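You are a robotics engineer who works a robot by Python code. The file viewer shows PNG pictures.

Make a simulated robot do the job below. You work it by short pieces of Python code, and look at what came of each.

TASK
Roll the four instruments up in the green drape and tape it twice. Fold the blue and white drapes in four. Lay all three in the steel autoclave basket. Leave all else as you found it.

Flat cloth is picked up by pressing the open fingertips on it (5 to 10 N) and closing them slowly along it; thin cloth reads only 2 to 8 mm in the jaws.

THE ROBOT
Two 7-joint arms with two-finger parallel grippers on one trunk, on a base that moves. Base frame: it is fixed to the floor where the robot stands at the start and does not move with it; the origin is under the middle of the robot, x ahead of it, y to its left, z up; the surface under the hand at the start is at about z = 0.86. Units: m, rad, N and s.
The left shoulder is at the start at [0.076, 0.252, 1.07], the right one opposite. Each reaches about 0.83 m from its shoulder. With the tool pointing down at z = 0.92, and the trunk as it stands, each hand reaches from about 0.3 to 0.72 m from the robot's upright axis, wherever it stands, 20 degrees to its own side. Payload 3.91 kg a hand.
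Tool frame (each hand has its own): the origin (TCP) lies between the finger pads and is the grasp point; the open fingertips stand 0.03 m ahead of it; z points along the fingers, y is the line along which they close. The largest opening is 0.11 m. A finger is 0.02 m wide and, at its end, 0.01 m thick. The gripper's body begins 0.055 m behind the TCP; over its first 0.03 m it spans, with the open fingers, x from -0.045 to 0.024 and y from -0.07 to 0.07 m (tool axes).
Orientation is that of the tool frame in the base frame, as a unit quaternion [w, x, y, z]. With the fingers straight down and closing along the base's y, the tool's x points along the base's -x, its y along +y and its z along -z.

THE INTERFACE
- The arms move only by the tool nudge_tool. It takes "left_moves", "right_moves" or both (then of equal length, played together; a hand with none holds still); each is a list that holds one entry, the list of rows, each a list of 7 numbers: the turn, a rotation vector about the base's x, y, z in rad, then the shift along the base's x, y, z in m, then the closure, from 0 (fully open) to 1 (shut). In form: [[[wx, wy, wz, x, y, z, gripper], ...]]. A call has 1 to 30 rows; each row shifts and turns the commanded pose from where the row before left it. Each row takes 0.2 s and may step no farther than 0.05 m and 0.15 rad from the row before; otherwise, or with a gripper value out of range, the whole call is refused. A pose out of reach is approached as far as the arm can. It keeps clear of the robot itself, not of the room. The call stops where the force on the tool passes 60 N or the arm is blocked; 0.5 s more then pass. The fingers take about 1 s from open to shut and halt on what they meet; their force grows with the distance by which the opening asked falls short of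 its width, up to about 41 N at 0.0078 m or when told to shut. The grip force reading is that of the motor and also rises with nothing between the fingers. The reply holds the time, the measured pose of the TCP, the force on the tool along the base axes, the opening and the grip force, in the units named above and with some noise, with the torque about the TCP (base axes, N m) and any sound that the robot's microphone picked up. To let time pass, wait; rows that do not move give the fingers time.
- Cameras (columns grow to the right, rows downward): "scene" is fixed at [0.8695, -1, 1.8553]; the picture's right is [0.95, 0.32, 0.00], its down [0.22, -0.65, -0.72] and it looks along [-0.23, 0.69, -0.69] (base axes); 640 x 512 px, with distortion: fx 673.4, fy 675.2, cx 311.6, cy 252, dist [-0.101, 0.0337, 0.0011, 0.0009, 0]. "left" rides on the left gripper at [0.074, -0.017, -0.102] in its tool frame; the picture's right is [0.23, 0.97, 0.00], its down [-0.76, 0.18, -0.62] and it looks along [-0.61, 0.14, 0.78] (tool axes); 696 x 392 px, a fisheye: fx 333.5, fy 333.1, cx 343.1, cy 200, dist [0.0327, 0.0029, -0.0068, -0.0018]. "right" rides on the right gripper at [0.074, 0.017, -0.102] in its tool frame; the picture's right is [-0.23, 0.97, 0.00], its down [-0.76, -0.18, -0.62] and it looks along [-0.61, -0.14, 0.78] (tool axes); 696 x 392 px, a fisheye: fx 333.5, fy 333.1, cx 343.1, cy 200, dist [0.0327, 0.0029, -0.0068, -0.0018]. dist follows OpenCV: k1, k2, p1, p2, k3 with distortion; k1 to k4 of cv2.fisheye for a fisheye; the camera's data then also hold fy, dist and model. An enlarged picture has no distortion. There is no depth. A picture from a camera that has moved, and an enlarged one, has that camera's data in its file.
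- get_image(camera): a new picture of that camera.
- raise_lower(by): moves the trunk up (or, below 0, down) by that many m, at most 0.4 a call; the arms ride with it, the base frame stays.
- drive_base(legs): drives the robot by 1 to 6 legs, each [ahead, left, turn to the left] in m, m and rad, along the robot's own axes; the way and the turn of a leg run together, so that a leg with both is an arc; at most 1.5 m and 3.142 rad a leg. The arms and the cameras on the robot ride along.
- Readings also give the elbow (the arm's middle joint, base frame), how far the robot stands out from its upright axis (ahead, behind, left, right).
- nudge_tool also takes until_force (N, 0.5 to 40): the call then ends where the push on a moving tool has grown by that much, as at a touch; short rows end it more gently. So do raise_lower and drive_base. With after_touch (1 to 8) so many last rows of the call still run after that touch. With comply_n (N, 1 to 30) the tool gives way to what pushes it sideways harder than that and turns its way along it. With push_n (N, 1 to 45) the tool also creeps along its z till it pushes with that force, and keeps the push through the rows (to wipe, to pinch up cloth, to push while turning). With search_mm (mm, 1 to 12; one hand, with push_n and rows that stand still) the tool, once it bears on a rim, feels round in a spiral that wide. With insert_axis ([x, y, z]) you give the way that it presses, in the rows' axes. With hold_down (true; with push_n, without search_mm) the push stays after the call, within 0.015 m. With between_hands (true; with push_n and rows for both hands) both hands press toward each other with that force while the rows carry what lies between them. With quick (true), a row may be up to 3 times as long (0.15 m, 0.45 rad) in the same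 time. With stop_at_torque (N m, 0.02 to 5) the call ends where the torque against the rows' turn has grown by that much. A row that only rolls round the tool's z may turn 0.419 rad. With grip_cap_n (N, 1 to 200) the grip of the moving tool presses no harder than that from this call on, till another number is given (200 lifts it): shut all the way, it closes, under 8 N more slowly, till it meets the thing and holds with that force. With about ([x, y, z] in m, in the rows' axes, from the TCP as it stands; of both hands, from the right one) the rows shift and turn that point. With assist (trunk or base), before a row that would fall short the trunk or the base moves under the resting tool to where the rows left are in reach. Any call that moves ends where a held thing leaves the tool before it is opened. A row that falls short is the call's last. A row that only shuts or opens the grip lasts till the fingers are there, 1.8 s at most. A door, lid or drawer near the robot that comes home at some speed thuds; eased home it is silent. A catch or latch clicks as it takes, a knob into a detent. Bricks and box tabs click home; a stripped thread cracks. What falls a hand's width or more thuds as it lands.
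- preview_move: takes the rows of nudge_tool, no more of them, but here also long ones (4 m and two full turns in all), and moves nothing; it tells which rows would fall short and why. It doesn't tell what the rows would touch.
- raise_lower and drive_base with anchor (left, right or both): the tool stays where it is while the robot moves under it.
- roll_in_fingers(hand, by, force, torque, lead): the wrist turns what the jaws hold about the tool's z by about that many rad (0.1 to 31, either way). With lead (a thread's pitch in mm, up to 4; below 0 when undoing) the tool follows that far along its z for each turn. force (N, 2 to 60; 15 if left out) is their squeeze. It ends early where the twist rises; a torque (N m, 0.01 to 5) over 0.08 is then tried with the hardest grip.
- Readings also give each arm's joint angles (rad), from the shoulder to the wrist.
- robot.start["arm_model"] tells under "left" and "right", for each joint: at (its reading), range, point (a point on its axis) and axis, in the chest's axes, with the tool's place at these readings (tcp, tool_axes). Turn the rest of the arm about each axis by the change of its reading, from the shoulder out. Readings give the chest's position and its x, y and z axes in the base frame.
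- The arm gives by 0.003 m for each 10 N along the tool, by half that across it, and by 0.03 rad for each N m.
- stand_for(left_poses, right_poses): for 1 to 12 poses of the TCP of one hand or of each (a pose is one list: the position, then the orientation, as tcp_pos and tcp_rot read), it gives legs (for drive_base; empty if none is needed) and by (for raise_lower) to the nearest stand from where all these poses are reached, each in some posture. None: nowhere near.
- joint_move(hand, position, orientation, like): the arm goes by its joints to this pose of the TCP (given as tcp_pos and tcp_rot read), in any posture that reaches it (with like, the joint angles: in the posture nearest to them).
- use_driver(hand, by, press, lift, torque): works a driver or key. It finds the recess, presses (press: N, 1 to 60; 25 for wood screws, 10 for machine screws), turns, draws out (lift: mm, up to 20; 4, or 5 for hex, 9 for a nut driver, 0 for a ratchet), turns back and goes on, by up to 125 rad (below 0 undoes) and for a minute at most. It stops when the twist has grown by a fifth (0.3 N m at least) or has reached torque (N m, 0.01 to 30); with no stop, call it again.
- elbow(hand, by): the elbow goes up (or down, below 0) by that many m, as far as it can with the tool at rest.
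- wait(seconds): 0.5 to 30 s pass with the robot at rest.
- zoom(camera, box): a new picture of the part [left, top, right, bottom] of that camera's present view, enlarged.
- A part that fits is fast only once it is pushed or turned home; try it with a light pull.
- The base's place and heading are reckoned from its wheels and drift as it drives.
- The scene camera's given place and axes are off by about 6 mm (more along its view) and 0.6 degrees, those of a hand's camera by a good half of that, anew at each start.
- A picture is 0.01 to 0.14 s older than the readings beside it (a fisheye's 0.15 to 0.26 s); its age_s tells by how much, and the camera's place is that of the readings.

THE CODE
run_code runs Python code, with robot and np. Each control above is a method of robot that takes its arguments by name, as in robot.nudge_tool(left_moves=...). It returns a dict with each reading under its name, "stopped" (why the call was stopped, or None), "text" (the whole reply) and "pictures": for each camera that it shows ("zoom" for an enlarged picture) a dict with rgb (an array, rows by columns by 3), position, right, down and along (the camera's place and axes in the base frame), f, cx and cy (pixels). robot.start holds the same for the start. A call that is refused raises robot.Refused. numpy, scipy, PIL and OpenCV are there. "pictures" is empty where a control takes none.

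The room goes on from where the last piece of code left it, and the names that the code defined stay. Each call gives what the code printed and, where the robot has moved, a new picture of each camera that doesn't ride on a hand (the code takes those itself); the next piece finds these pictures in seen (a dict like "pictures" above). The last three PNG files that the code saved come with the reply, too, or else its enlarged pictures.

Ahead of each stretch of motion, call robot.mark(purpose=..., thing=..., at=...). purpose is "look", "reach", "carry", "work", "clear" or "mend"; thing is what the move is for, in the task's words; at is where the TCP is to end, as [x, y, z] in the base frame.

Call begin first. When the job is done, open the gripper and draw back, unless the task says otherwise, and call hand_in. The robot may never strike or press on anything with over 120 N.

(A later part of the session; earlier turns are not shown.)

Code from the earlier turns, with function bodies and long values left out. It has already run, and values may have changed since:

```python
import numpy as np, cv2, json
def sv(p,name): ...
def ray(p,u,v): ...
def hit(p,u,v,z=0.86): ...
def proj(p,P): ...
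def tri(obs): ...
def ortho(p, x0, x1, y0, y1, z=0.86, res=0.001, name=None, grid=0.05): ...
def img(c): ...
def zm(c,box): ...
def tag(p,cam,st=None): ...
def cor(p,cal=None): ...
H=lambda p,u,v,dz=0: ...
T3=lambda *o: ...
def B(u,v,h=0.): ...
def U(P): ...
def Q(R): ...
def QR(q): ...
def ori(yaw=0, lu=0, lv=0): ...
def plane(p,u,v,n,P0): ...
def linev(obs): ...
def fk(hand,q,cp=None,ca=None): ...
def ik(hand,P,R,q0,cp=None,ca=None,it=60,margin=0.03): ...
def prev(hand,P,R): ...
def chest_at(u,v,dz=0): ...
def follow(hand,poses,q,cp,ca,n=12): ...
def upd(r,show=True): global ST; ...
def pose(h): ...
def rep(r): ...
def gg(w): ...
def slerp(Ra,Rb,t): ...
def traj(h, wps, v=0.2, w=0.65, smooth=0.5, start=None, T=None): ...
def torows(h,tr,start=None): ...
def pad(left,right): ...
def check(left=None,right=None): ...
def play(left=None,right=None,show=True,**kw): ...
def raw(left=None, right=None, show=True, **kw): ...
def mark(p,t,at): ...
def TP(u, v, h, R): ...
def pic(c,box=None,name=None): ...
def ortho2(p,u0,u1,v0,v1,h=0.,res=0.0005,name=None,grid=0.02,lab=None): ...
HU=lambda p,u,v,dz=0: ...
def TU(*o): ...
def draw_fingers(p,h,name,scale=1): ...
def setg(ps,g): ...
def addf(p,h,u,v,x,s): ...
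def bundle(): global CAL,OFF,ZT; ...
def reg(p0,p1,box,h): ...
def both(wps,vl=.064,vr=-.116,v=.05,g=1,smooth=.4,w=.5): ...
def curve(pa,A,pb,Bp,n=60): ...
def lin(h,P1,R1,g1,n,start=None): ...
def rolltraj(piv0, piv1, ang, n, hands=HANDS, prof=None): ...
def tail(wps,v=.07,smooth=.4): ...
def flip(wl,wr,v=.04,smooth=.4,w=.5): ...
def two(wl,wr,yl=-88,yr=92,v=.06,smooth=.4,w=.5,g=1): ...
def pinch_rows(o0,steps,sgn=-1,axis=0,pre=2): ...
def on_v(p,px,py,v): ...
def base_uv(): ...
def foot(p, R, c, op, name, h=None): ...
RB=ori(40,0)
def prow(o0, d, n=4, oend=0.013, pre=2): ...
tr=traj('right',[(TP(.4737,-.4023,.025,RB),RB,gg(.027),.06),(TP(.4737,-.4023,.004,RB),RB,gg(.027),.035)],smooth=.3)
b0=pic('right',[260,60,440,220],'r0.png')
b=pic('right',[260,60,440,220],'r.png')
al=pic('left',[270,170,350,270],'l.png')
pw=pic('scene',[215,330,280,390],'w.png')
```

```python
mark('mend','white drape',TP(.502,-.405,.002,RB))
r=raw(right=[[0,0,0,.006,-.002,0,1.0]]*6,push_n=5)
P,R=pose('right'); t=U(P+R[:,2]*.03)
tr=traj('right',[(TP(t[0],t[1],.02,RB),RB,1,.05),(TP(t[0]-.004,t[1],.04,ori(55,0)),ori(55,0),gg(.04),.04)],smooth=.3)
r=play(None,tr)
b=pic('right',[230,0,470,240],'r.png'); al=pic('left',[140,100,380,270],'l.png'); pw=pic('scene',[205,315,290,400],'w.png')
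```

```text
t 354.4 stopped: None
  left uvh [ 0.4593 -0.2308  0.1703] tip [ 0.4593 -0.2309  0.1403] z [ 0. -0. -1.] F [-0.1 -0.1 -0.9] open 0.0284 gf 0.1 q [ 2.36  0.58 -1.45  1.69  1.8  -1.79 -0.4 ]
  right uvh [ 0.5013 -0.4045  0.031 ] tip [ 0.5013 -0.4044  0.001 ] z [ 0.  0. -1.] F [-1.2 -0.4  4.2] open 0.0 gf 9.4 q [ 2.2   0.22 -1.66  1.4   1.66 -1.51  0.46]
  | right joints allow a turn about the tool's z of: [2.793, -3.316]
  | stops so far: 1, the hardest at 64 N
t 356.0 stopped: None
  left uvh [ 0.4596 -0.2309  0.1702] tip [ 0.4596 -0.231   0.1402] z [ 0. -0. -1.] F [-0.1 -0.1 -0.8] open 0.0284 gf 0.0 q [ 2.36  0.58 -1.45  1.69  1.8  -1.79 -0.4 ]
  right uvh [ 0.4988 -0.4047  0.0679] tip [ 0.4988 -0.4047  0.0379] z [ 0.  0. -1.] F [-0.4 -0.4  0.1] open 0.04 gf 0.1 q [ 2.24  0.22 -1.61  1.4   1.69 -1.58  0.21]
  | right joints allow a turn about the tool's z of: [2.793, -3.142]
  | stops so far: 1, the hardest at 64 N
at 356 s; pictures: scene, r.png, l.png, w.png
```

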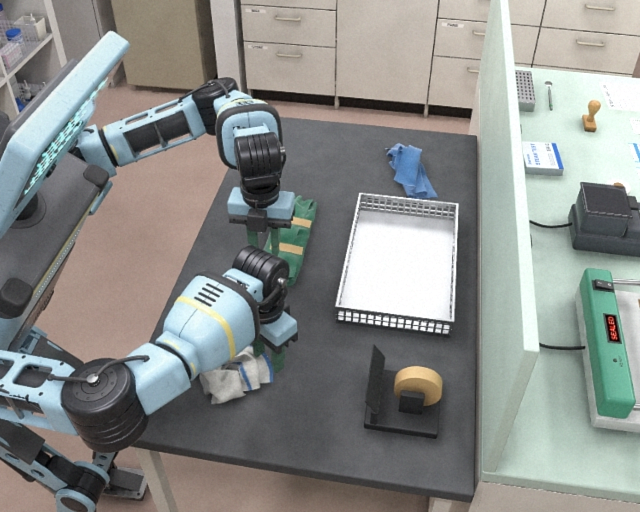

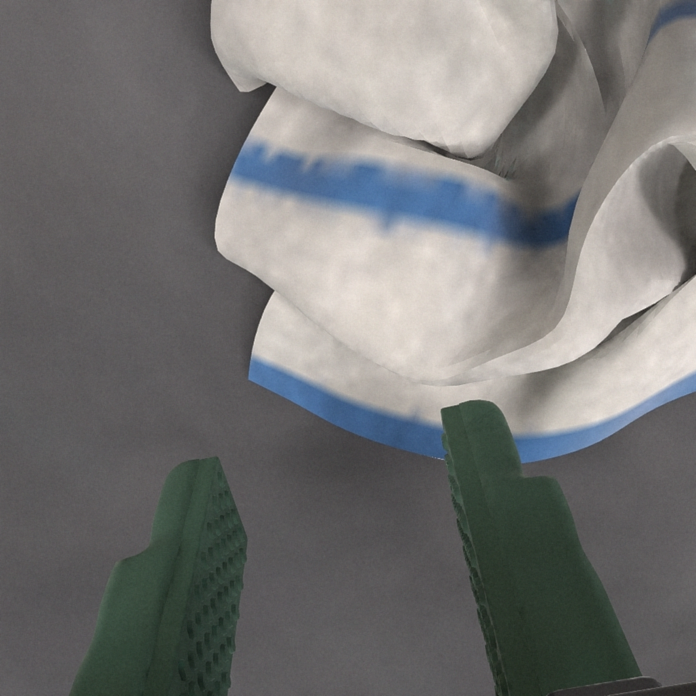

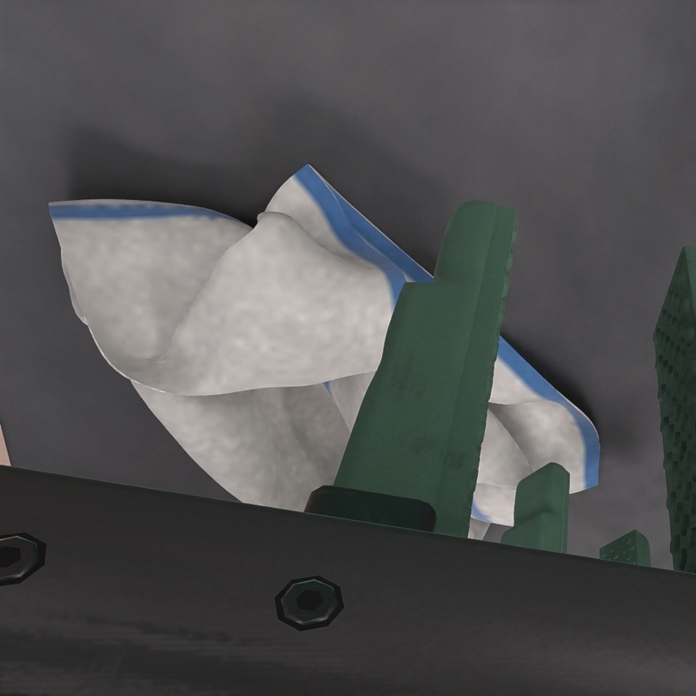

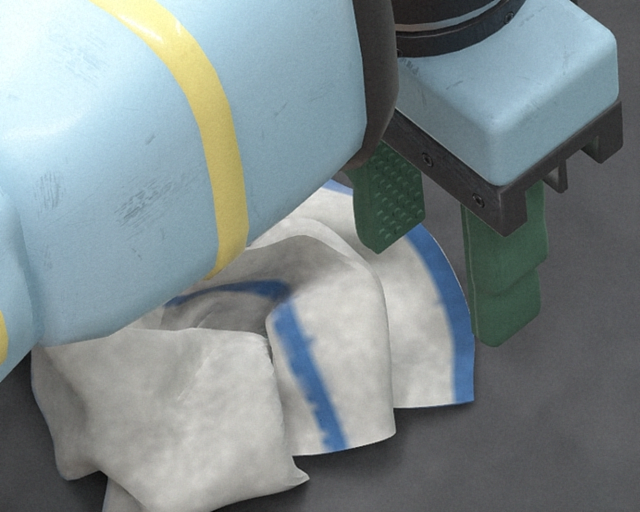

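```python
print('B',TU((pw,473,402),(b,248,379)),TU((pw,473,402),(al,598,485)),HU(b,248,379,.003),HU(pw,473,402,.003))
for p in[(310,410),(380,443),(440,458),(540,460)]: print('edge',HU(b,*p,.004))
for p in[(275,290),(330,335),(400,378)]: print('fold',HU(b,*p,.012))
RB=ori(22,0); foot(b,RB,(.4985,-.4035,.003),.040,'r.png')
```

```text
B (array([ 0.5098, -0.4207,  0.0032]), array([0.0016, 0.0016])) (array([ 0.5087, -0.4171, -0.0001]), array([0.0012, 0.0012])) [ 0.5087 -0.4219  0.003 ] [ 0.5105 -0.419   0.003 ]
edge [ 0.505  -0.4075  0.004 ]
edge [ 0.5006 -0.3903  0.004 ]
edge [ 0.4942 -0.3773  0.004 ]
edge [ 0.4793 -0.3598  0.004 ]
fold [ 0.4875 -0.4313  0.012 ]
fold [ 0.4871 -0.4176  0.012 ]
fold [ 0.4843 -0.4009  0.012 ]
at 356 s; pictures: r.png
```

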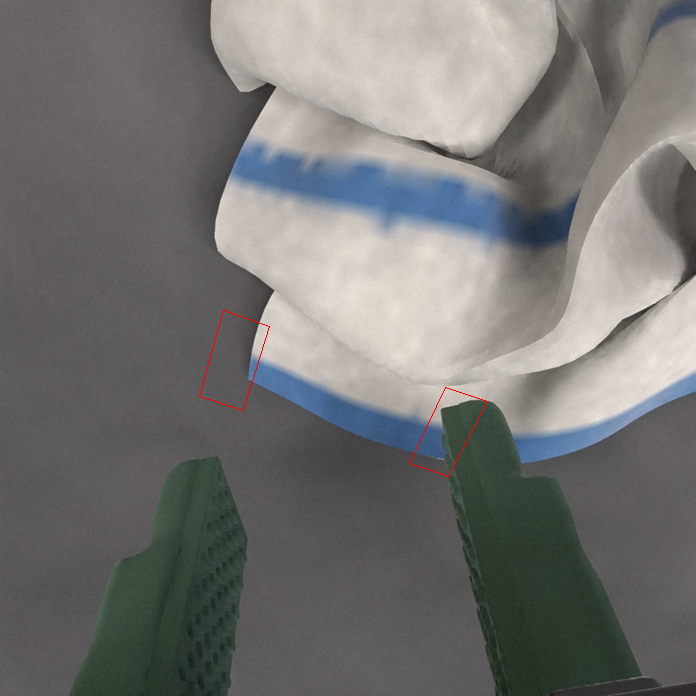

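```python
RB=ori(22,-.75,1.85)
c=(.4962,-.4112)
tr=traj('right',[(TP(*c,.022,RB),RB,gg(.035),.05),(TP(*c,.004,RB),RB,gg(.035),.03)],smooth=.3)
mark('reach','white drape',TP(*c,.002,RB))
play(None,tr,show=False)
b0=pic('right',[260,60,440,220],'r0.png')
r=raw(right=prow(.035,(-.375,.927,0),n=5),push_n=7,grip_cap_n=31)
b=pic('right',[260,60,440,220],'r.png'); pw=pic('scene',[225,330,290,395],'w.png')
```

```text
t 360.4 stopped: None
  left uvh [ 0.4591 -0.2309  0.1704] tip [ 0.4593 -0.231   0.1404] z [ 0. -0. -1.] F [ 0.  0. -1.] open 0.0284 gf 0.0 q [ 2.36  0.58 -1.45  1.69  1.8  -1.79 -0.4 ]
  right uvh [ 0.4898 -0.3971  0.0309] tip [ 0.4894 -0.3961  0.001 ] z [-0.01  0.03 -1.  ] F [-1.1 -1.7  8.7] open 0.002 gf 40.7 q [ 2.19  0.23 -1.65  1.43  1.67 -1.49  0.81]
  | right joints allow a turn about the tool's z of: [2.618, -3.665]
  | stops so far: 1, the hardest at 64 N
at 360 s; pictures: scene, r0.png, r.png, w.png
```

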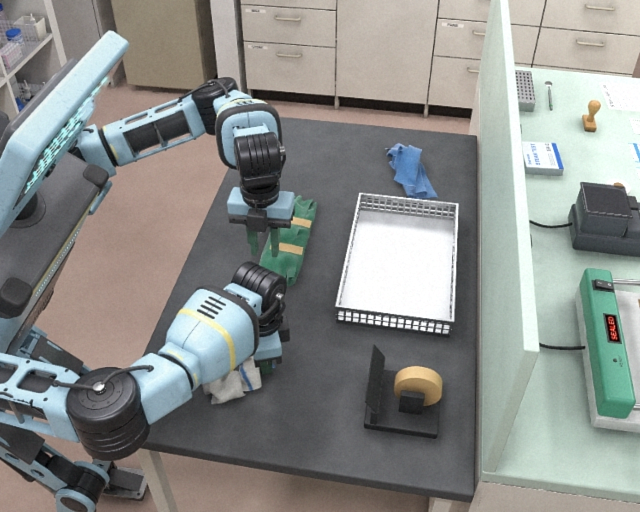

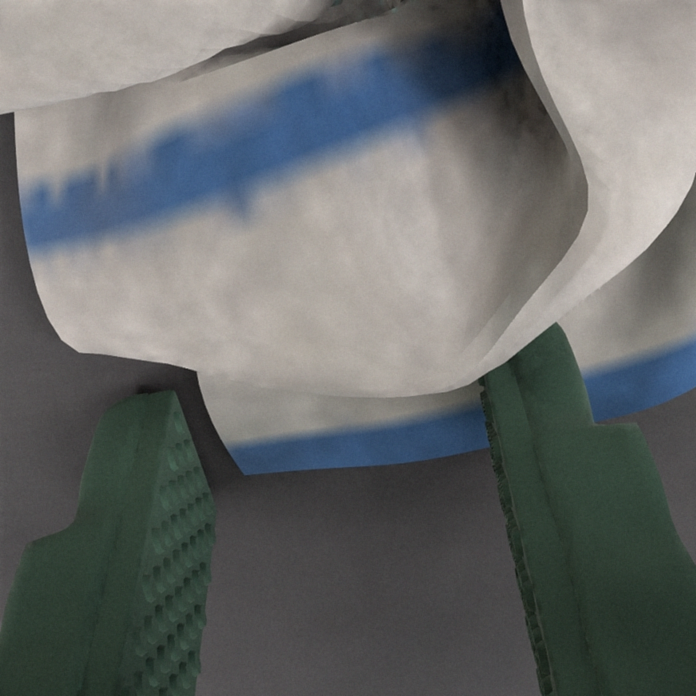

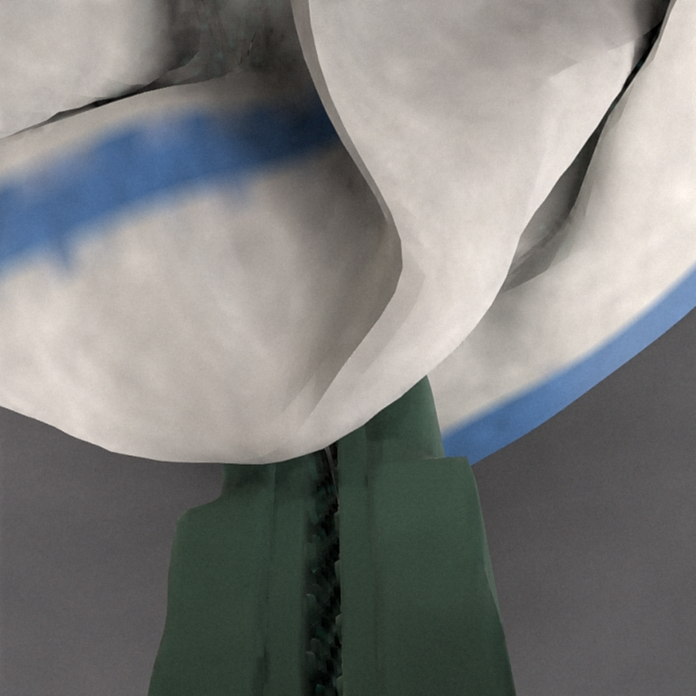

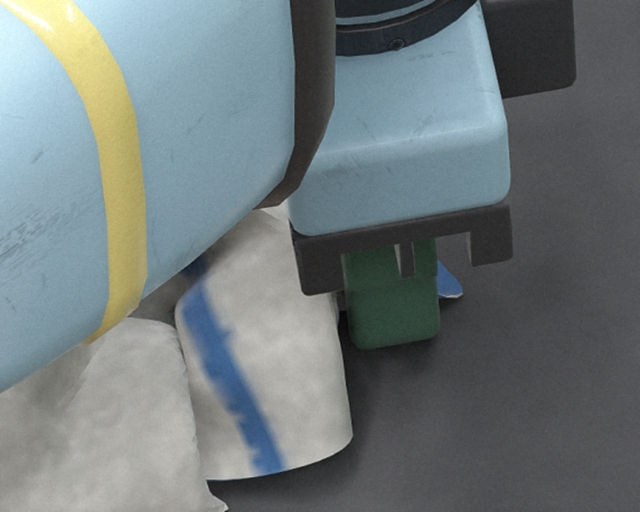

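```python
R2=ori(20,10,0)
tr=traj('right',[(TP(.495,-.40,.05,RB),RB,1,.08),(TP(.50,-.47,.22,R2),R2,1,.15)],smooth=.5)
print(check(None,tr))
mark('work','white drape',tr[-1][0])
r=play(None,tr)
pl=pic('left',None,'l.png'); pr=pic('right',None,'r.png')
```

```text
every row is in reach
t 363.1 stopped: None
  left uvh [ 0.4597 -0.2308  0.17  ] tip [ 0.4597 -0.2309  0.14  ] z [ 0. -0. -1.] F [ 0.1 -0.  -0.9] open 0.0284 gf 0.1 q [ 2.36  0.58 -1.45  1.69  1.8  -1.79 -0.4 ]
  right uvh [ 0.4952 -0.4706  0.2464] tip [ 0.5002 -0.4707  0.2169] z [ 0.17 -0.   -0.99] F [-0.2 -0.3  0. ] open 0.002 gf 41.4 q [ 2.53  0.38 -1.49  1.46  1.78 -1.76  0.75]
  | right joints allow a turn about the tool's z of: [2.269, -3.665]
  | stops so far: 1, the hardest at 64 N
at 364 s; pictures: scene, l.png, r.png
```

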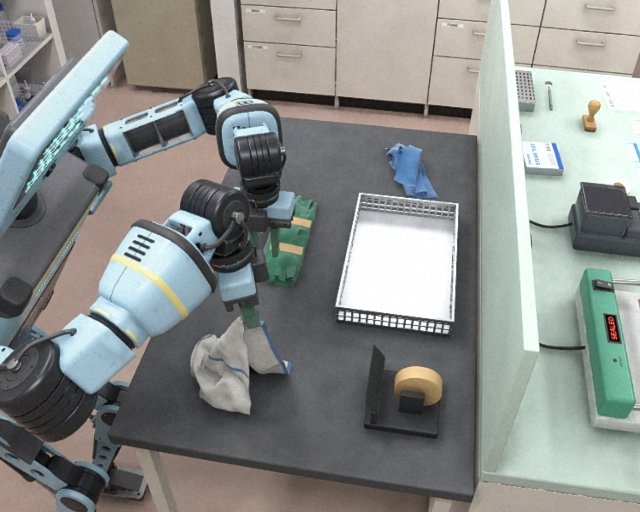

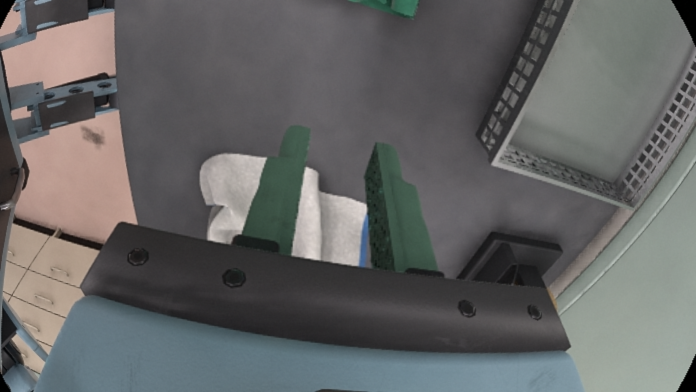

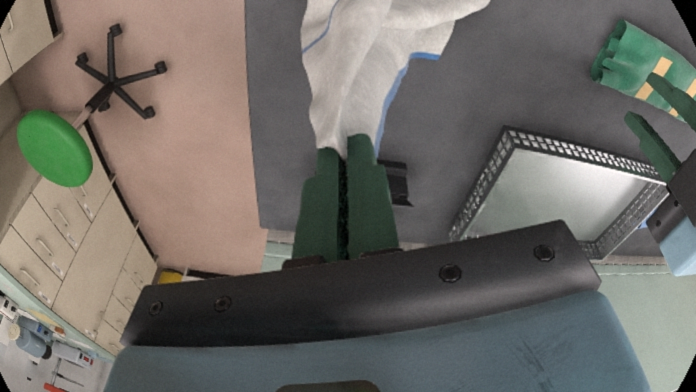

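```python
pw=pic('scene',[180,300,305,420],'w.png'); b=pic('right',[260,0,520,170],'r.png'); al=pic('left',[180,110,420,280],'l.png')
```

```text
at 364 s; pictures: w.png, r.png, l.png
```

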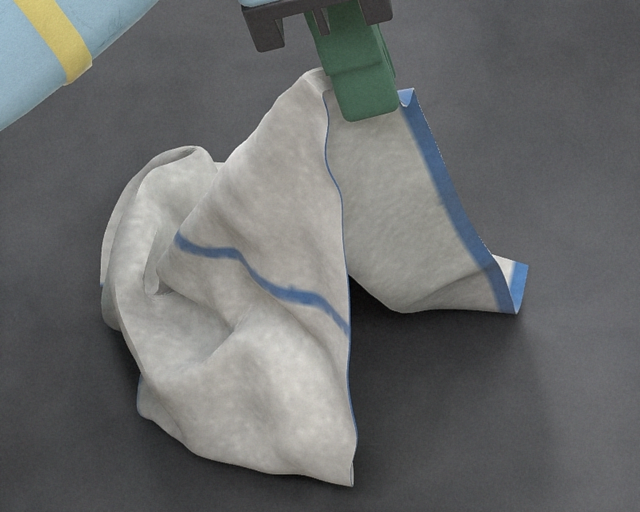

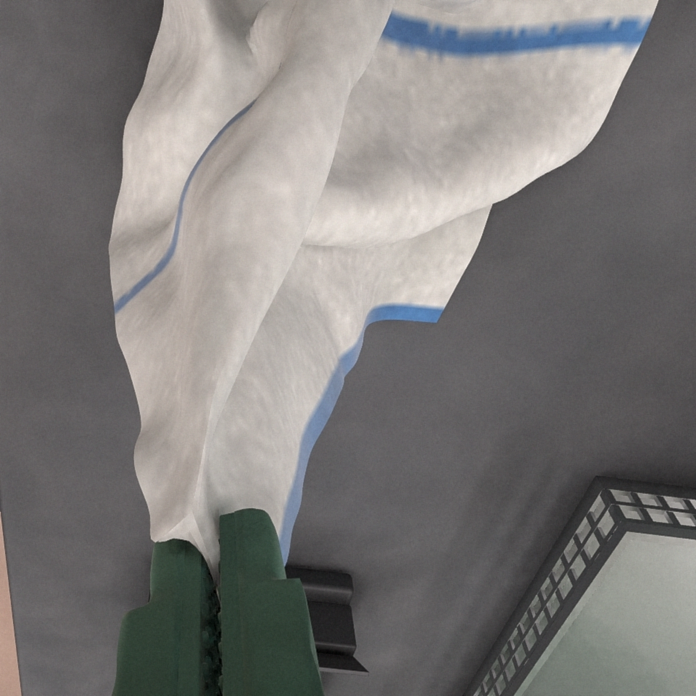

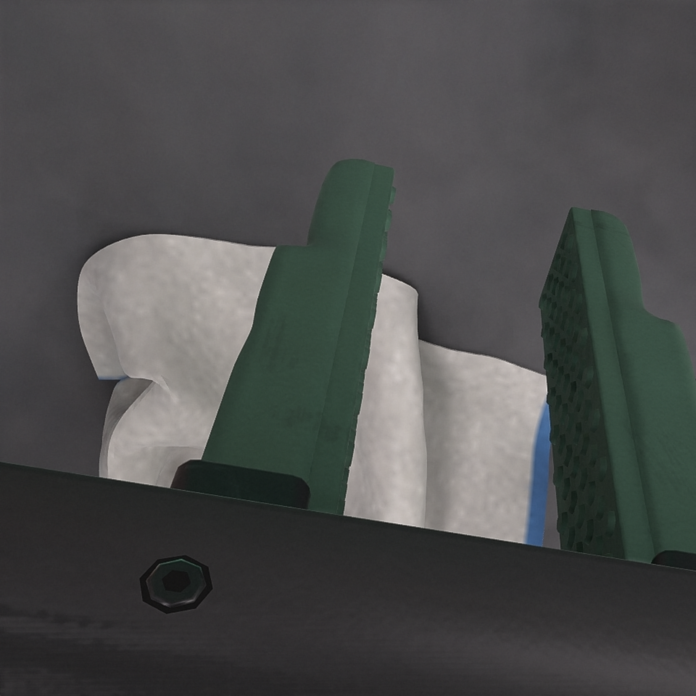

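```python
A=TU((pw,528,264),(b,438,322)); print(A, HU(pw,528,264,.003), HU(b,491,207,.003), HU(b,372,322,.003))
RA=ori(-89,-2,0)
Au,Av=A[0][:2]
tr=traj('right',[(TP(.512,-.52,.19,R2),R2,1),(TP(.52,-.565,.135,R2),R2,1)],v=.1,smooth=.4)
tl=traj('left',[(TP(Au-.015,Av+.03,.09,RA),RA,gg(.03),.1),(TP(Au-.012,Av-.012,.05,RA),RA,gg(.03),.08)],smooth=.4)
print(len(tl),len(tr),check(tl,tr))
mark('reach','white drape',TP(Au-.012,Av-.012,.002,RA))
r=play(tl,tr)
pw=pic('scene',[180,300,325,430],'w.png'); al=pic('left',[220,0,460,240],'l.png')
```

```text
(array([ 0.5339, -0.3718,  0.0036]), array([0.0012, 0.0012])) [ 0.5343 -0.3702  0.003 ] [ 0.487  -0.3672  0.003 ] [ 0.5368 -0.4016  0.003 ]
13 9 every row is in reach
t 366.4 stopped: None
  left uvh [ 0.5229 -0.3841  0.0801] tip [ 0.5219 -0.384   0.0502] z [-0.03  0.   -1.  ] F [-0.  -0.1 -1.2] open 0.0284 gf 0.0 q [ 2.22  0.08 -1.54  1.15  1.67 -1.66 -0.48]
  right uvh [ 0.5145 -0.5647  0.1638] tip [ 0.5198 -0.5648  0.1343] z [ 0.18 -0.   -0.98] F [-0.2 -0.4  0.1] open 0.002 gf 41.1 q [ 2.41  0.64 -1.56  1.63  1.66 -1.64  0.64]
  | left joints allow a turn about the tool's z of: [2.443, -3.491]
  | right joints allow a turn about the tool's z of: [2.269, -3.491]
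  | stops so far: 1, the hardest at 64 N
at 366 s; pictures: scene, w.png, l.png
```

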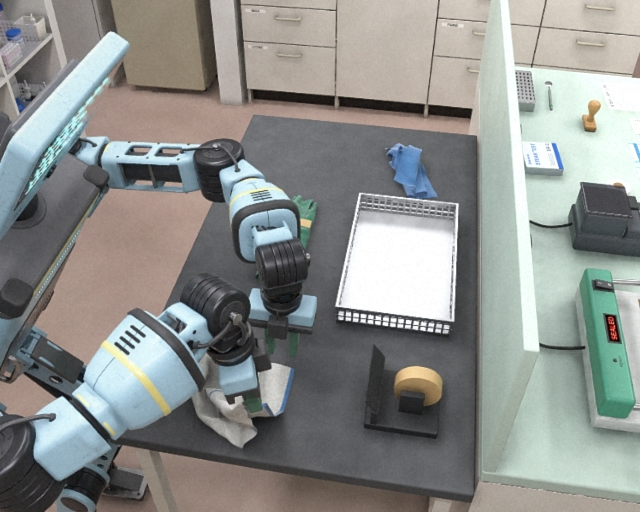

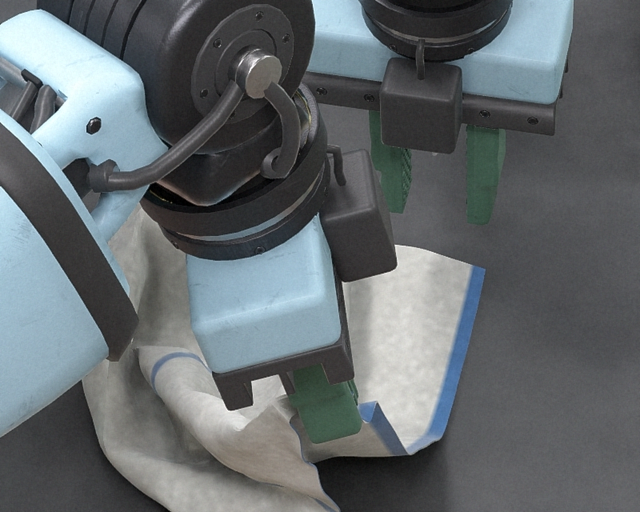

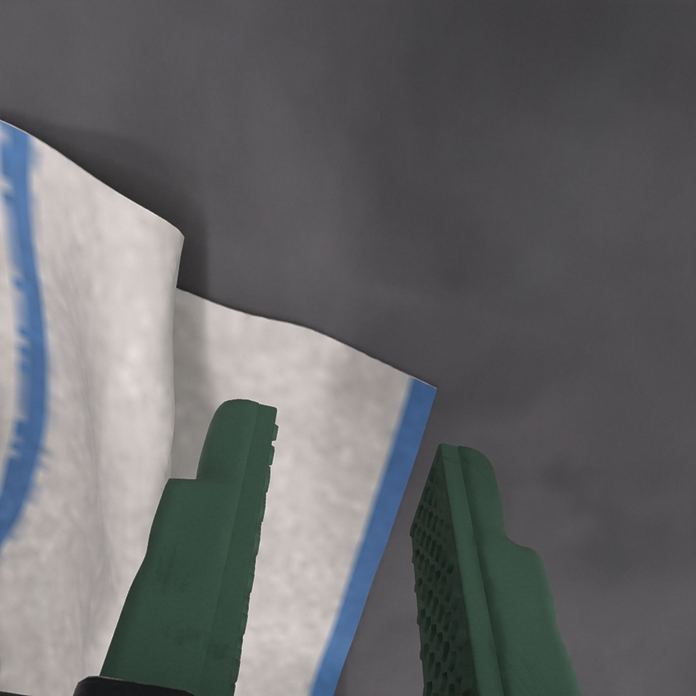

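```python
print(TU((pw,485,269),(al,436,388)),HU(al,436,388,.002),HU(al,400,510,.002),HU(al,370,372,.002),HU(al,305,327,.004),HU(pw,485,269,.002))
```

```text
(array([ 0.5415, -0.3839,  0.0027]), array([0.0012, 0.0012])) [ 0.5405 -0.3845  0.002 ] [ 0.5417 -0.4187  0.002 ] [ 0.5248 -0.3847  0.002 ] [ 0.5083 -0.3776  0.004 ] [ 0.5425 -0.383   0.002 ]
at 366 s; pictures: none, as the robot has not moved
```

```python
c=(.529,-.3965)
tl=traj('left',[(TP(*c,.025,RA),RA,gg(.031),.06),(TP(*c,.0045,RA),RA,gg(.031),.035)],smooth=.3)
play(tl,None,show=False)
a0=pic('left',[260,60,440,220],'l0.png')
r=raw(left=prow(.031,(-1,0,0),n=4),push_n=7,grip_cap_n=31)
al=pic('left',[260,60,440,220],'l.png'); pw=pic('scene',[245,335,315,400],'w.png')
```

```text
t 370.2 stopped: None
  left uvh [ 0.5171 -0.3955  0.0332] tip [ 0.5161 -0.3957  0.0033] z [-0.03 -0.01 -1.  ] F [1.7 0.1 7.1] open 0.0022 gf 40.9 q [ 2.14  0.07 -1.58  1.16  1.62 -1.58 -0.45]
  right uvh [ 0.5142 -0.5647  0.164 ] tip [ 0.5195 -0.5647  0.1345] z [ 0.18 -0.   -0.98] F [-0.1 -0.3  0.2] open 0.002 gf 40.8 q [ 2.4   0.64 -1.56  1.63  1.66 -1.64  0.64]
  | left joints allow a turn about the tool's z of: [2.443, -3.491]
  | stops so far: 1, the hardest at 64 N
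at 370 s; pictures: scene, l0.png, l.png, w.png
```

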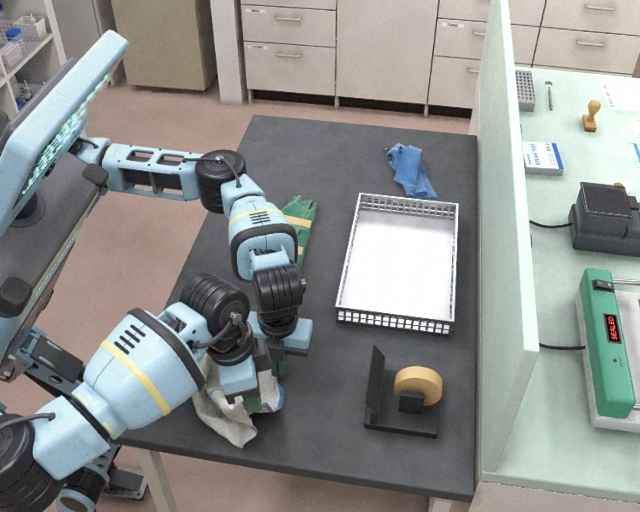

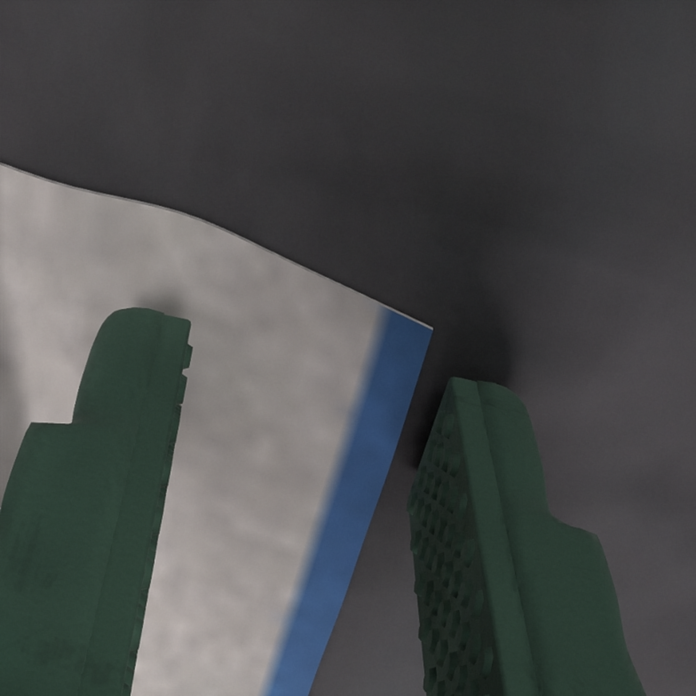

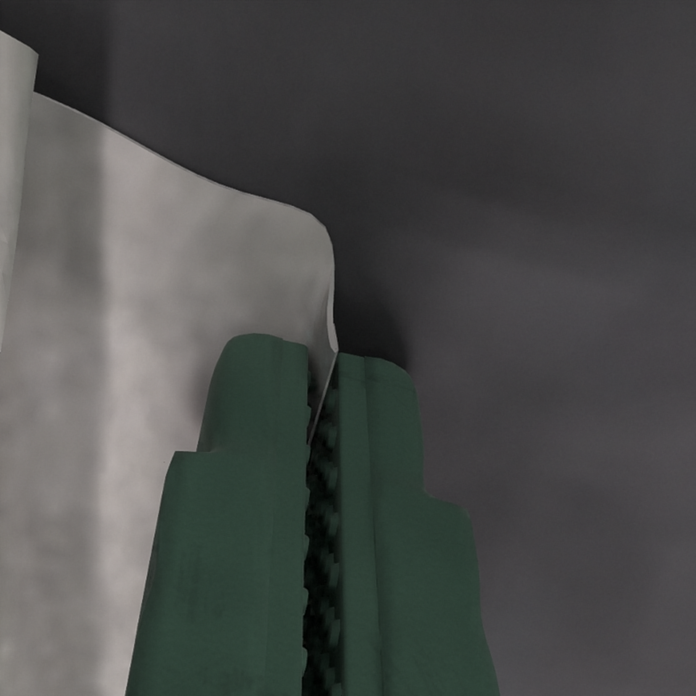

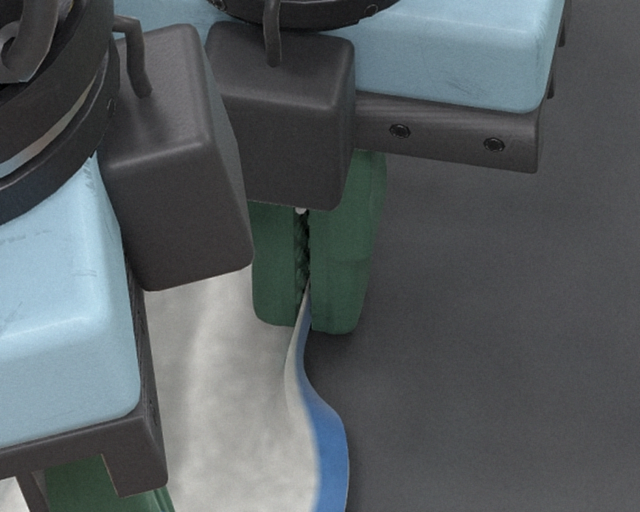

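```python
RA2=ori(-89,22); R3=ori(20,22)
tl=traj('left',[(TP(.515,-.385,.05,RA),RA,1,.1),(TP(.50,-.31,.20,ori(-89,10)),ori(-89,10),1),(TP(.48,-.268,.37,RA2),RA2,1)],v=.18,smooth=.5)
tr=traj('right',[(TP(.518,-.562,.15,R2),R2,1,.04),(TP(.508,-.535,.225,ori(20,14)),ori(20,14),1,.09),(TP(.485,-.503,.37,R3),R3,1,.155)],smooth=.5,T=len(tl)*.2)
d=[np.linalg.norm((a_[0]+a_[1][:,2]*.03)-(b_[0]+b_[1][:,2]*.03)) for a_,b_ in zip(tl,tr)]
print(len(tl),len(tr),np.round(d,3),check(tl,tr))
mark('work','white drape',tl[-1][0])
r=play(tl,tr)
pl=pic('left',None,'l.png'); pr=pic('right',None,'r.png')
```

```text
15 15 [0.213 0.21  0.207 0.205 0.206 0.21  0.214 0.22  0.225 0.228 0.229 0.231 0.233 0.235 0.235] every row is in reach
t 373.7 stopped: None
  left uvh [ 0.468  -0.2687  0.394 ] tip [ 0.4791 -0.2686  0.3662] z [ 0.37  0.   -0.93] F [ 0.2 -0.  -0.4] open 0.002 gf 41.2 q [ 2.73  0.36 -1.33  1.36  1.72 -1.93 -0.5 ]
  right uvh [ 0.4743 -0.503   0.3977] tip [ 0.4856 -0.5029  0.3699] z [ 0.38  0.   -0.93] F [-0.3 -0.5 -0.1] open 0.002 gf 41.4 q [ 2.78  0.39 -1.4   1.34  1.76 -1.89  0.64]
  | left joints allow a turn about the tool's z of: [2.443, -3.491]
  | right joints allow a turn about the tool's z of: [2.269, -3.665]
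  | stops so far: 1, the hardest at 64 N
at 375 s; pictures: scene, l.png, r.png
```

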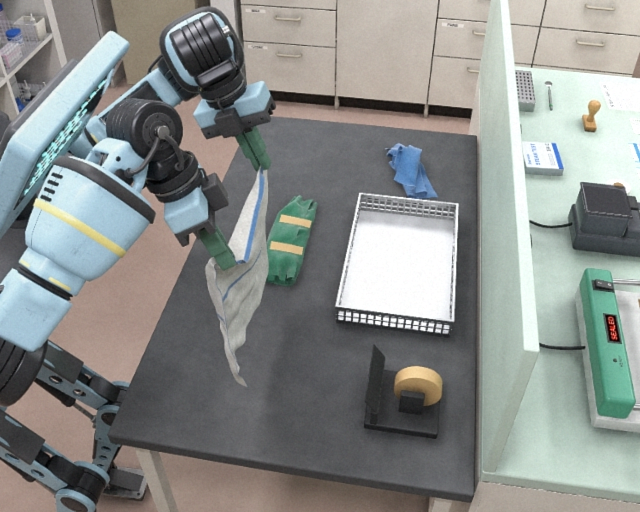

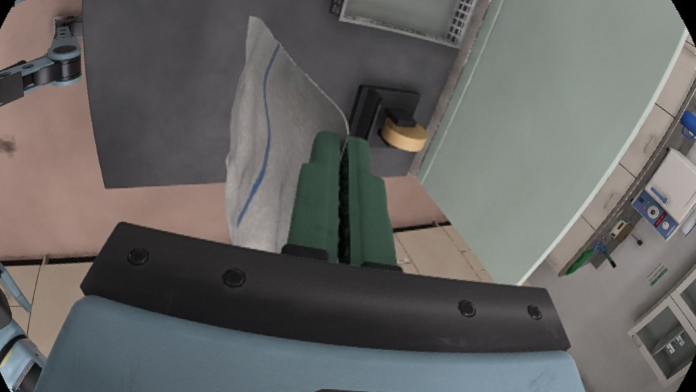

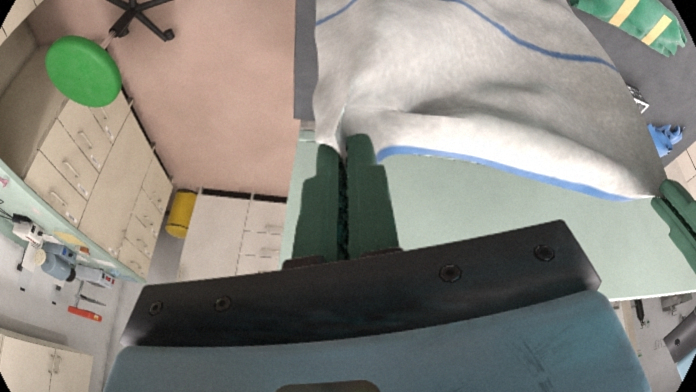

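```python
pw=pic('scene',[170,160,320,395],'w.png'); b=pic('right',[290,0,660,220],'r.png'); al=pic('left',[190,0,400,260],'l.png')
```

```text
at 375 s; pictures: w.png, r.png, l.png
```

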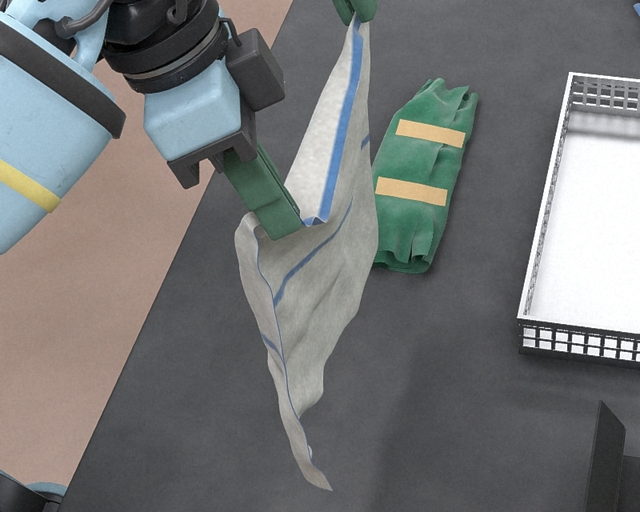

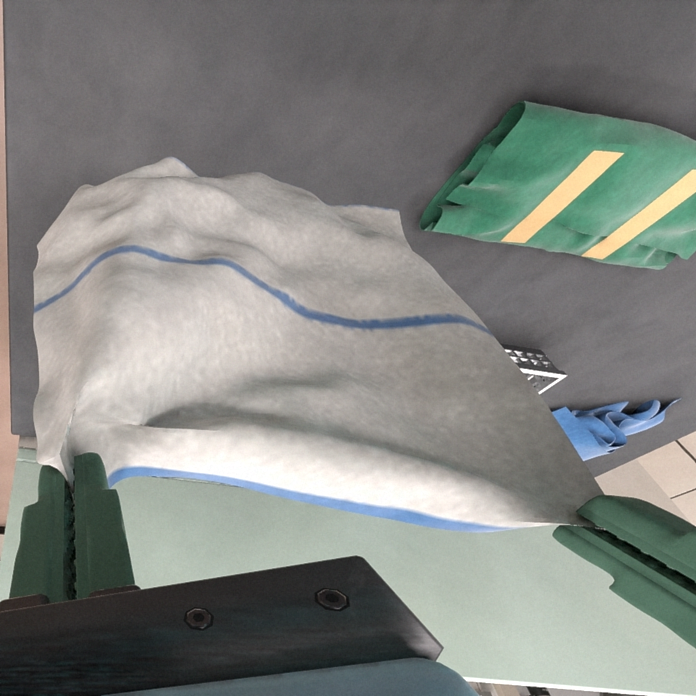

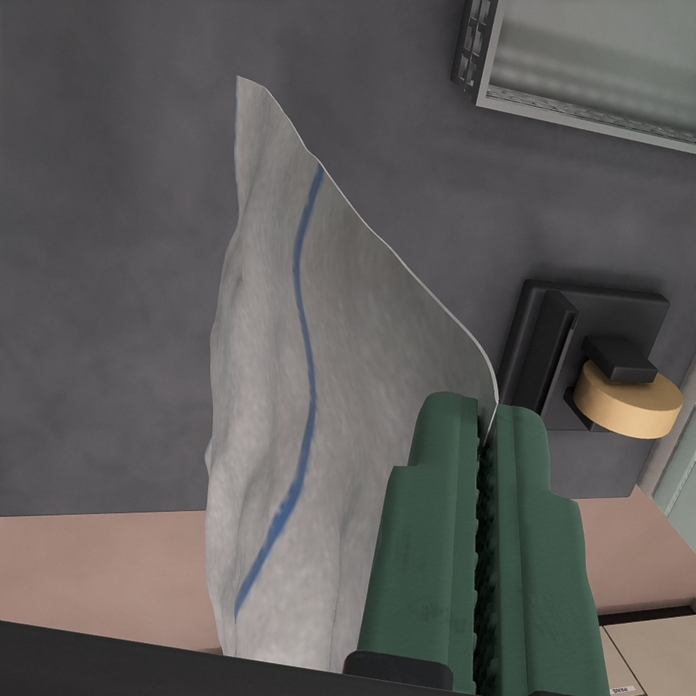

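```python
print('BL',TU((al,237,75),(b,398,211)),TU((al,237,75),(b,335,206)))
print('stripe L',TU((al,321,166),(b,490,329)),TU((pw,369,137),(b,490,329)))
print('stripe R',TU((pw,276,303),(b,35,310)))
for v in(-.49,-.50,-.51,-.52): print('BR on v',v,on_v(pw,333,491,v))
print('pinch blue',TU((pw,318,221),(b,125,478)))
X=TU((al,237,75),(b,398,211))[0]; print(proj(cor(pw),B(*X)[None]))
b2=pic('right',[250,0,450,120],'r.png'); pw2=pic('scene',[200,300,290,395],'w.png')
```

```text
BL (array([ 0.4705, -0.2626,  0.0909]), array([0.003, 0.003])) (array([ 0.4859, -0.2758,  0.0266]), array([0.0101, 0.0101]))
stripe L (array([ 0.4759, -0.2571,  0.2323]), array([0.0017, 0.0017])) (array([ 0.4767, -0.258 ,  0.2359]), array([0.0019, 0.0019]))
stripe R (array([ 0.4697, -0.5175,  0.3066]), array([0.0123, 0.0123]))
BR on v -0.49 [ 0.4932 -0.49    0.0847]
BR on v -0.5 [ 0.4968 -0.5     0.0993]
BR on v -0.51 [ 0.5004 -0.51    0.1139]
BR on v -0.52 [ 0.504  -0.52    0.1285]
pinch blue (array([ 0.5009, -0.478 ,  0.3564]), array([0.0012, 0.0012]))
[[370.3903 268.7437]]
at 375 s; pictures: r.png, w.png
```

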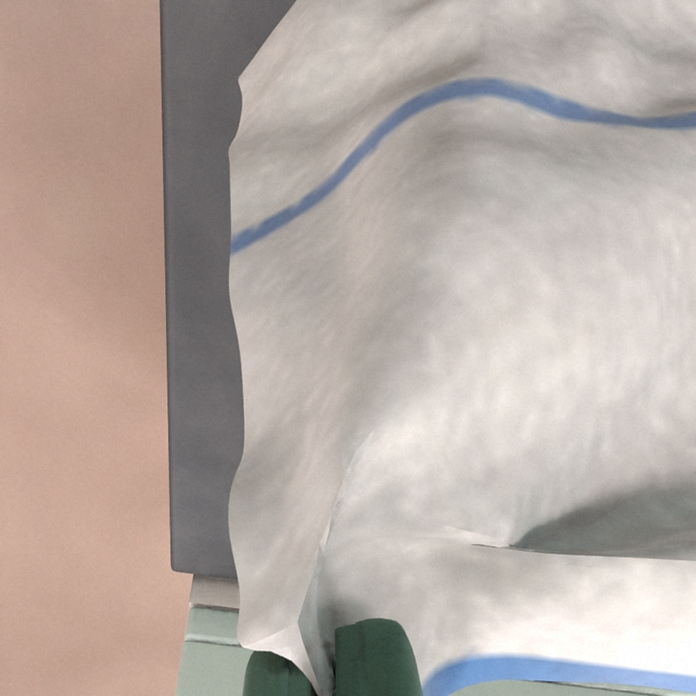

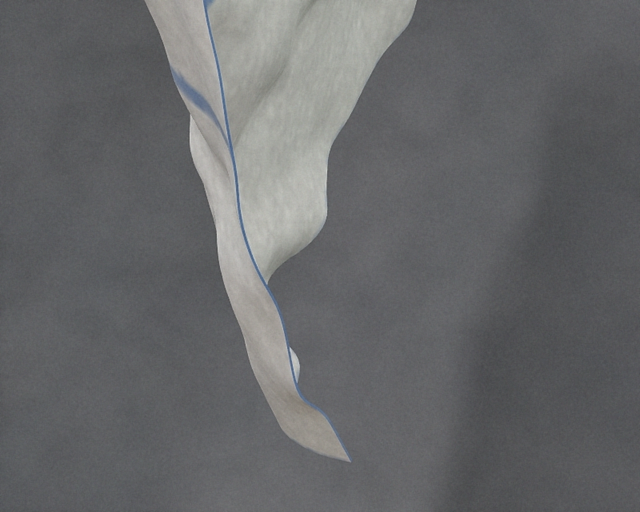

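```python
def twoR(wl,wr,v=.12,smooth=.5,g=1):
    # waypoints (u,v,h,R) for both hands, timed alike
    f=lambda h,w,T=None: traj(h,[(TP(a,b_,c,R),R,g) for a,b_,c,R in w],v=v,smooth=smooth,T=T)
    tl=f('left',wl); tr=f('right',wr,len(tl)*.2)
    if len(tr)>len(tl): tl=f('left',wl,len(tr)*.2)
    return tl,tr
W=[(.60,.305,22),(.59,.277,22),(.535,.245,22),(.335,.068,16)]
tl,tr=twoR([(u,-.260,h,ori(-89,l)) for u,h,l in W],[(u,-.507,h+.002,ori(20,l)) for u,h,l in W],v=.12)
print(len(tl),check(tl,tr))
mark('work','white drape',tl[-1][0])
r=play(tl,tr)
pw=pic('scene',[130,240,360,450],'w.png'); pl=pic('left',None,'l.png'); pr=pic('right',None,'r.png')
```

```text
24 every row is in reach
t 380.3 stopped: None
  left uvh [ 0.3271 -0.2599  0.0965] tip [ 0.3355 -0.26    0.0677] z [ 0.28 -0.   -0.96] F [-0.2 -1.2 -0.4] open 0.002 gf 41.4 q [ 2.3   0.64 -1.5   2.4   1.52 -1.64  0.21]
  right uvh [ 0.3261 -0.5066  0.0992] tip [ 0.3344 -0.5065  0.0704] z [ 0.28  0.   -0.96] F [-0.1  0.9  0. ] open 0.002 gf 40.8 q [ 2.4   0.68 -1.59  2.4   1.56 -1.56  1.38]
  | left joints allow a turn about the tool's z of: [3.142, -2.793]
  | right joints allow a turn about the tool's z of: [1.571, -4.363]
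  | stops so far: 1, the hardest at 64 N
at 380 s; pictures: scene, w.png, l.png, r.png
```

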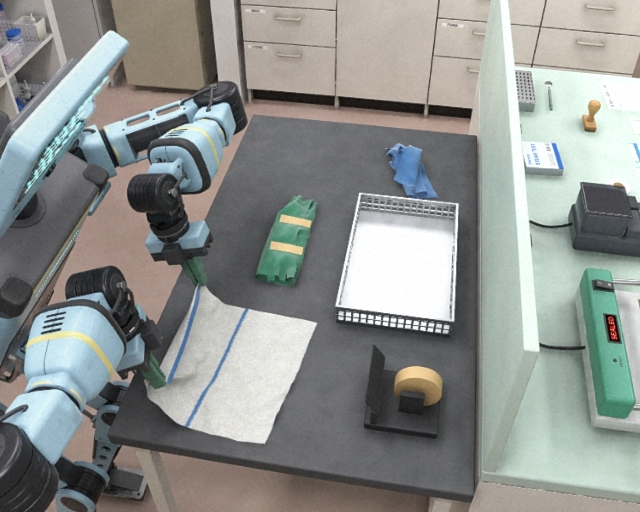

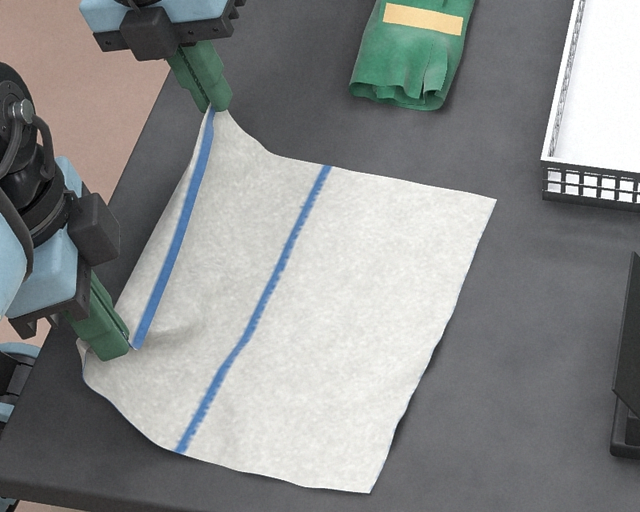

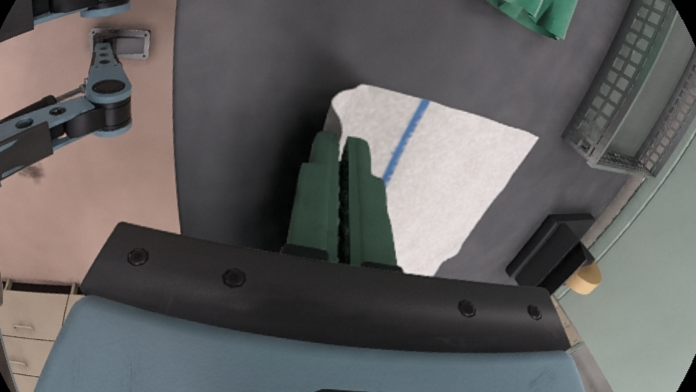

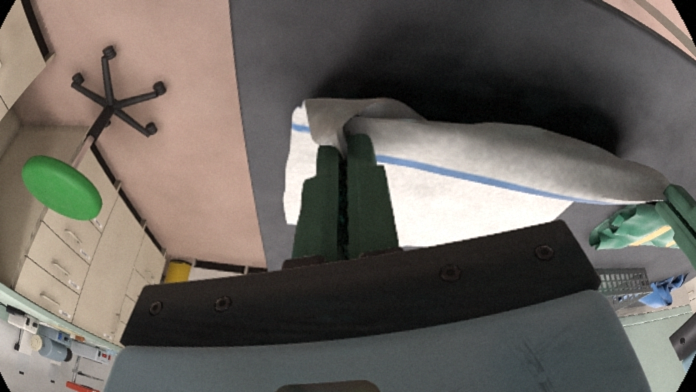

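```python
FL=HU(pw,497,200,.002); FR=HU(pw,370,493,.002); SL=HU(pw,328,167,.002); SR=HU(pw,180,453,.002)
print(FL,FR,SL,SR,np.linalg.norm(FL-FR),np.linalg.norm(FL-SL),np.linalg.norm(FR-SR))
print('left cam',HU(pl,538,137,.002),HU(pl,426,101,.002))
print('right cam',HU(pr,286,224,.002),HU(pr,291,126,.002))
al=pic('left',[290,70,400,180],'l.png'); b=pic('right',[280,80,420,220],'r.png'); pw2=pic('scene',[135,345,195,410],'w.png')
```

```text
[ 0.5652 -0.2672  0.002 ] [ 0.5242 -0.5432  0.002 ] [ 0.4216 -0.2549  0.002 ] [ 0.3849 -0.535   0.002 ] 0.27912207936866307 0.14414959022196008 0.13947867082321716
left cam [ 0.5513 -0.2632  0.002 ] [ 0.4151 -0.2531  0.002 ]
right cam [ 0.5163 -0.5501  0.002 ] [ 0.3824 -0.5425  0.002 ]
at 380 s; pictures: l.png, r.png, w.png
```

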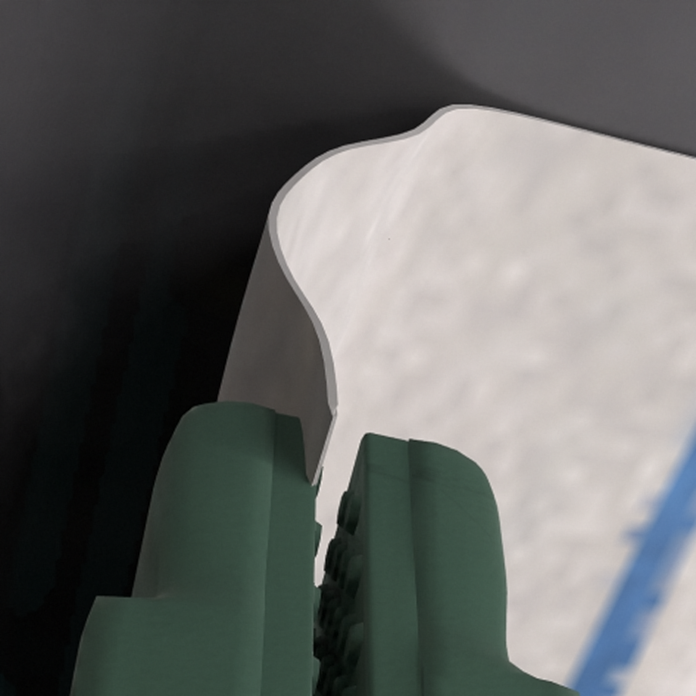

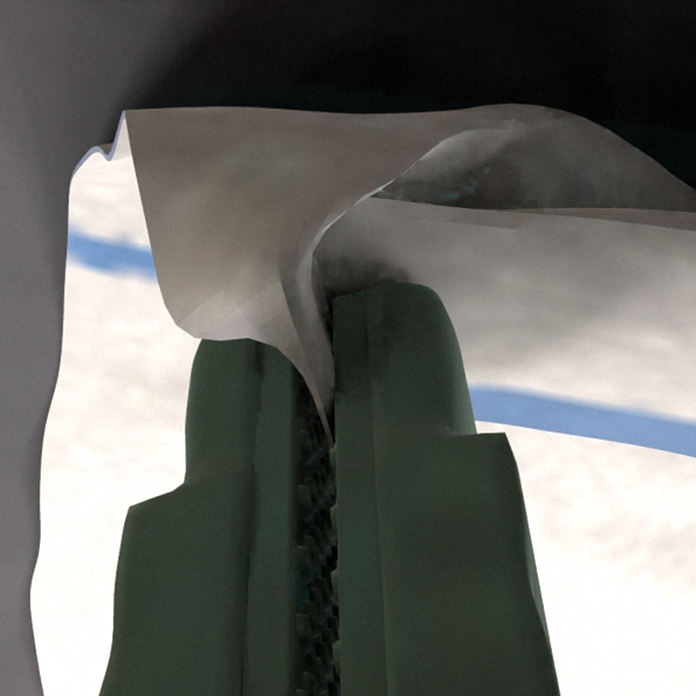

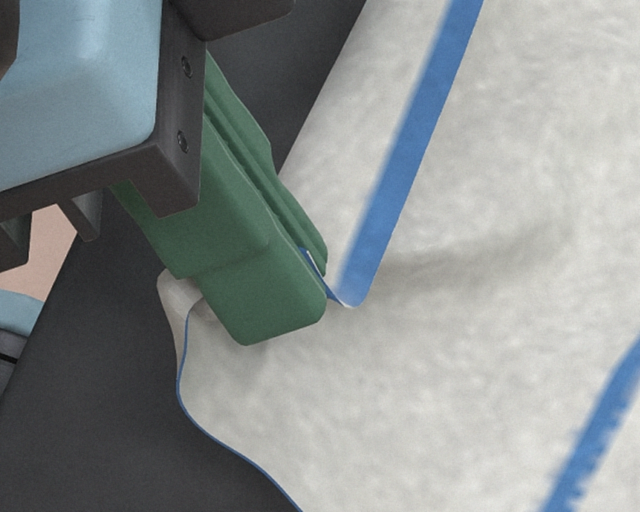

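```python
tl,tr=twoR([(.365,-.262,.092,ori(-91,10)),(.43,-.268,.098,ori(-94,2)),(.50,-.276,.066,ori(-96,-7)),(.538,-.280,.028,ori(-97,-12))],
           [(.350,-.507,.092,ori(14,10)),(.402,-.512,.098,ori(5,4,4)),(.472,-.519,.066,ori(-3,0,9)),(.511,-.523,.028,ori(-7,0,12))],v=.10)
print(len(tl),check(tl,tr))
mark('work','white drape',tl[-1][0])
r=play(tl,tr)
pw=pic('scene',[160,270,350,460],'w.png'); al=pic('left',[180,0,480,260],'l.png'); b=pic('right',[220,0,520,260],'r.png')
```

```text
15 every row is in reach
t 383.7 stopped: None
  left uvh [ 0.544  -0.2804  0.0565] tip [ 0.5378 -0.2802  0.0272] z [-0.21  0.01 -0.98] F [-0.  -0.2 -1. ] open 0.002 gf 40.8 q [ 2.15  0.25 -1.53  1.07  1.73 -1.77 -0.84]
  right uvh [ 0.5118 -0.5294  0.057 ] tip [ 0.5117 -0.5231  0.0277] z [-0.    0.21 -0.98] F [-0.2 -0.7  0. ] open 0.002 gf 41.2 q [ 2.19  0.62 -1.59  1.57  1.75 -1.43  1.06]
  | left joints allow a turn about the tool's z of: [2.094, -3.84]
  | right joints allow a turn about the tool's z of: [1.92, -4.014]
  | stops so far: 1, the hardest at 64 N
at 384 s; pictures: scene, w.png, l.png, r.png
```

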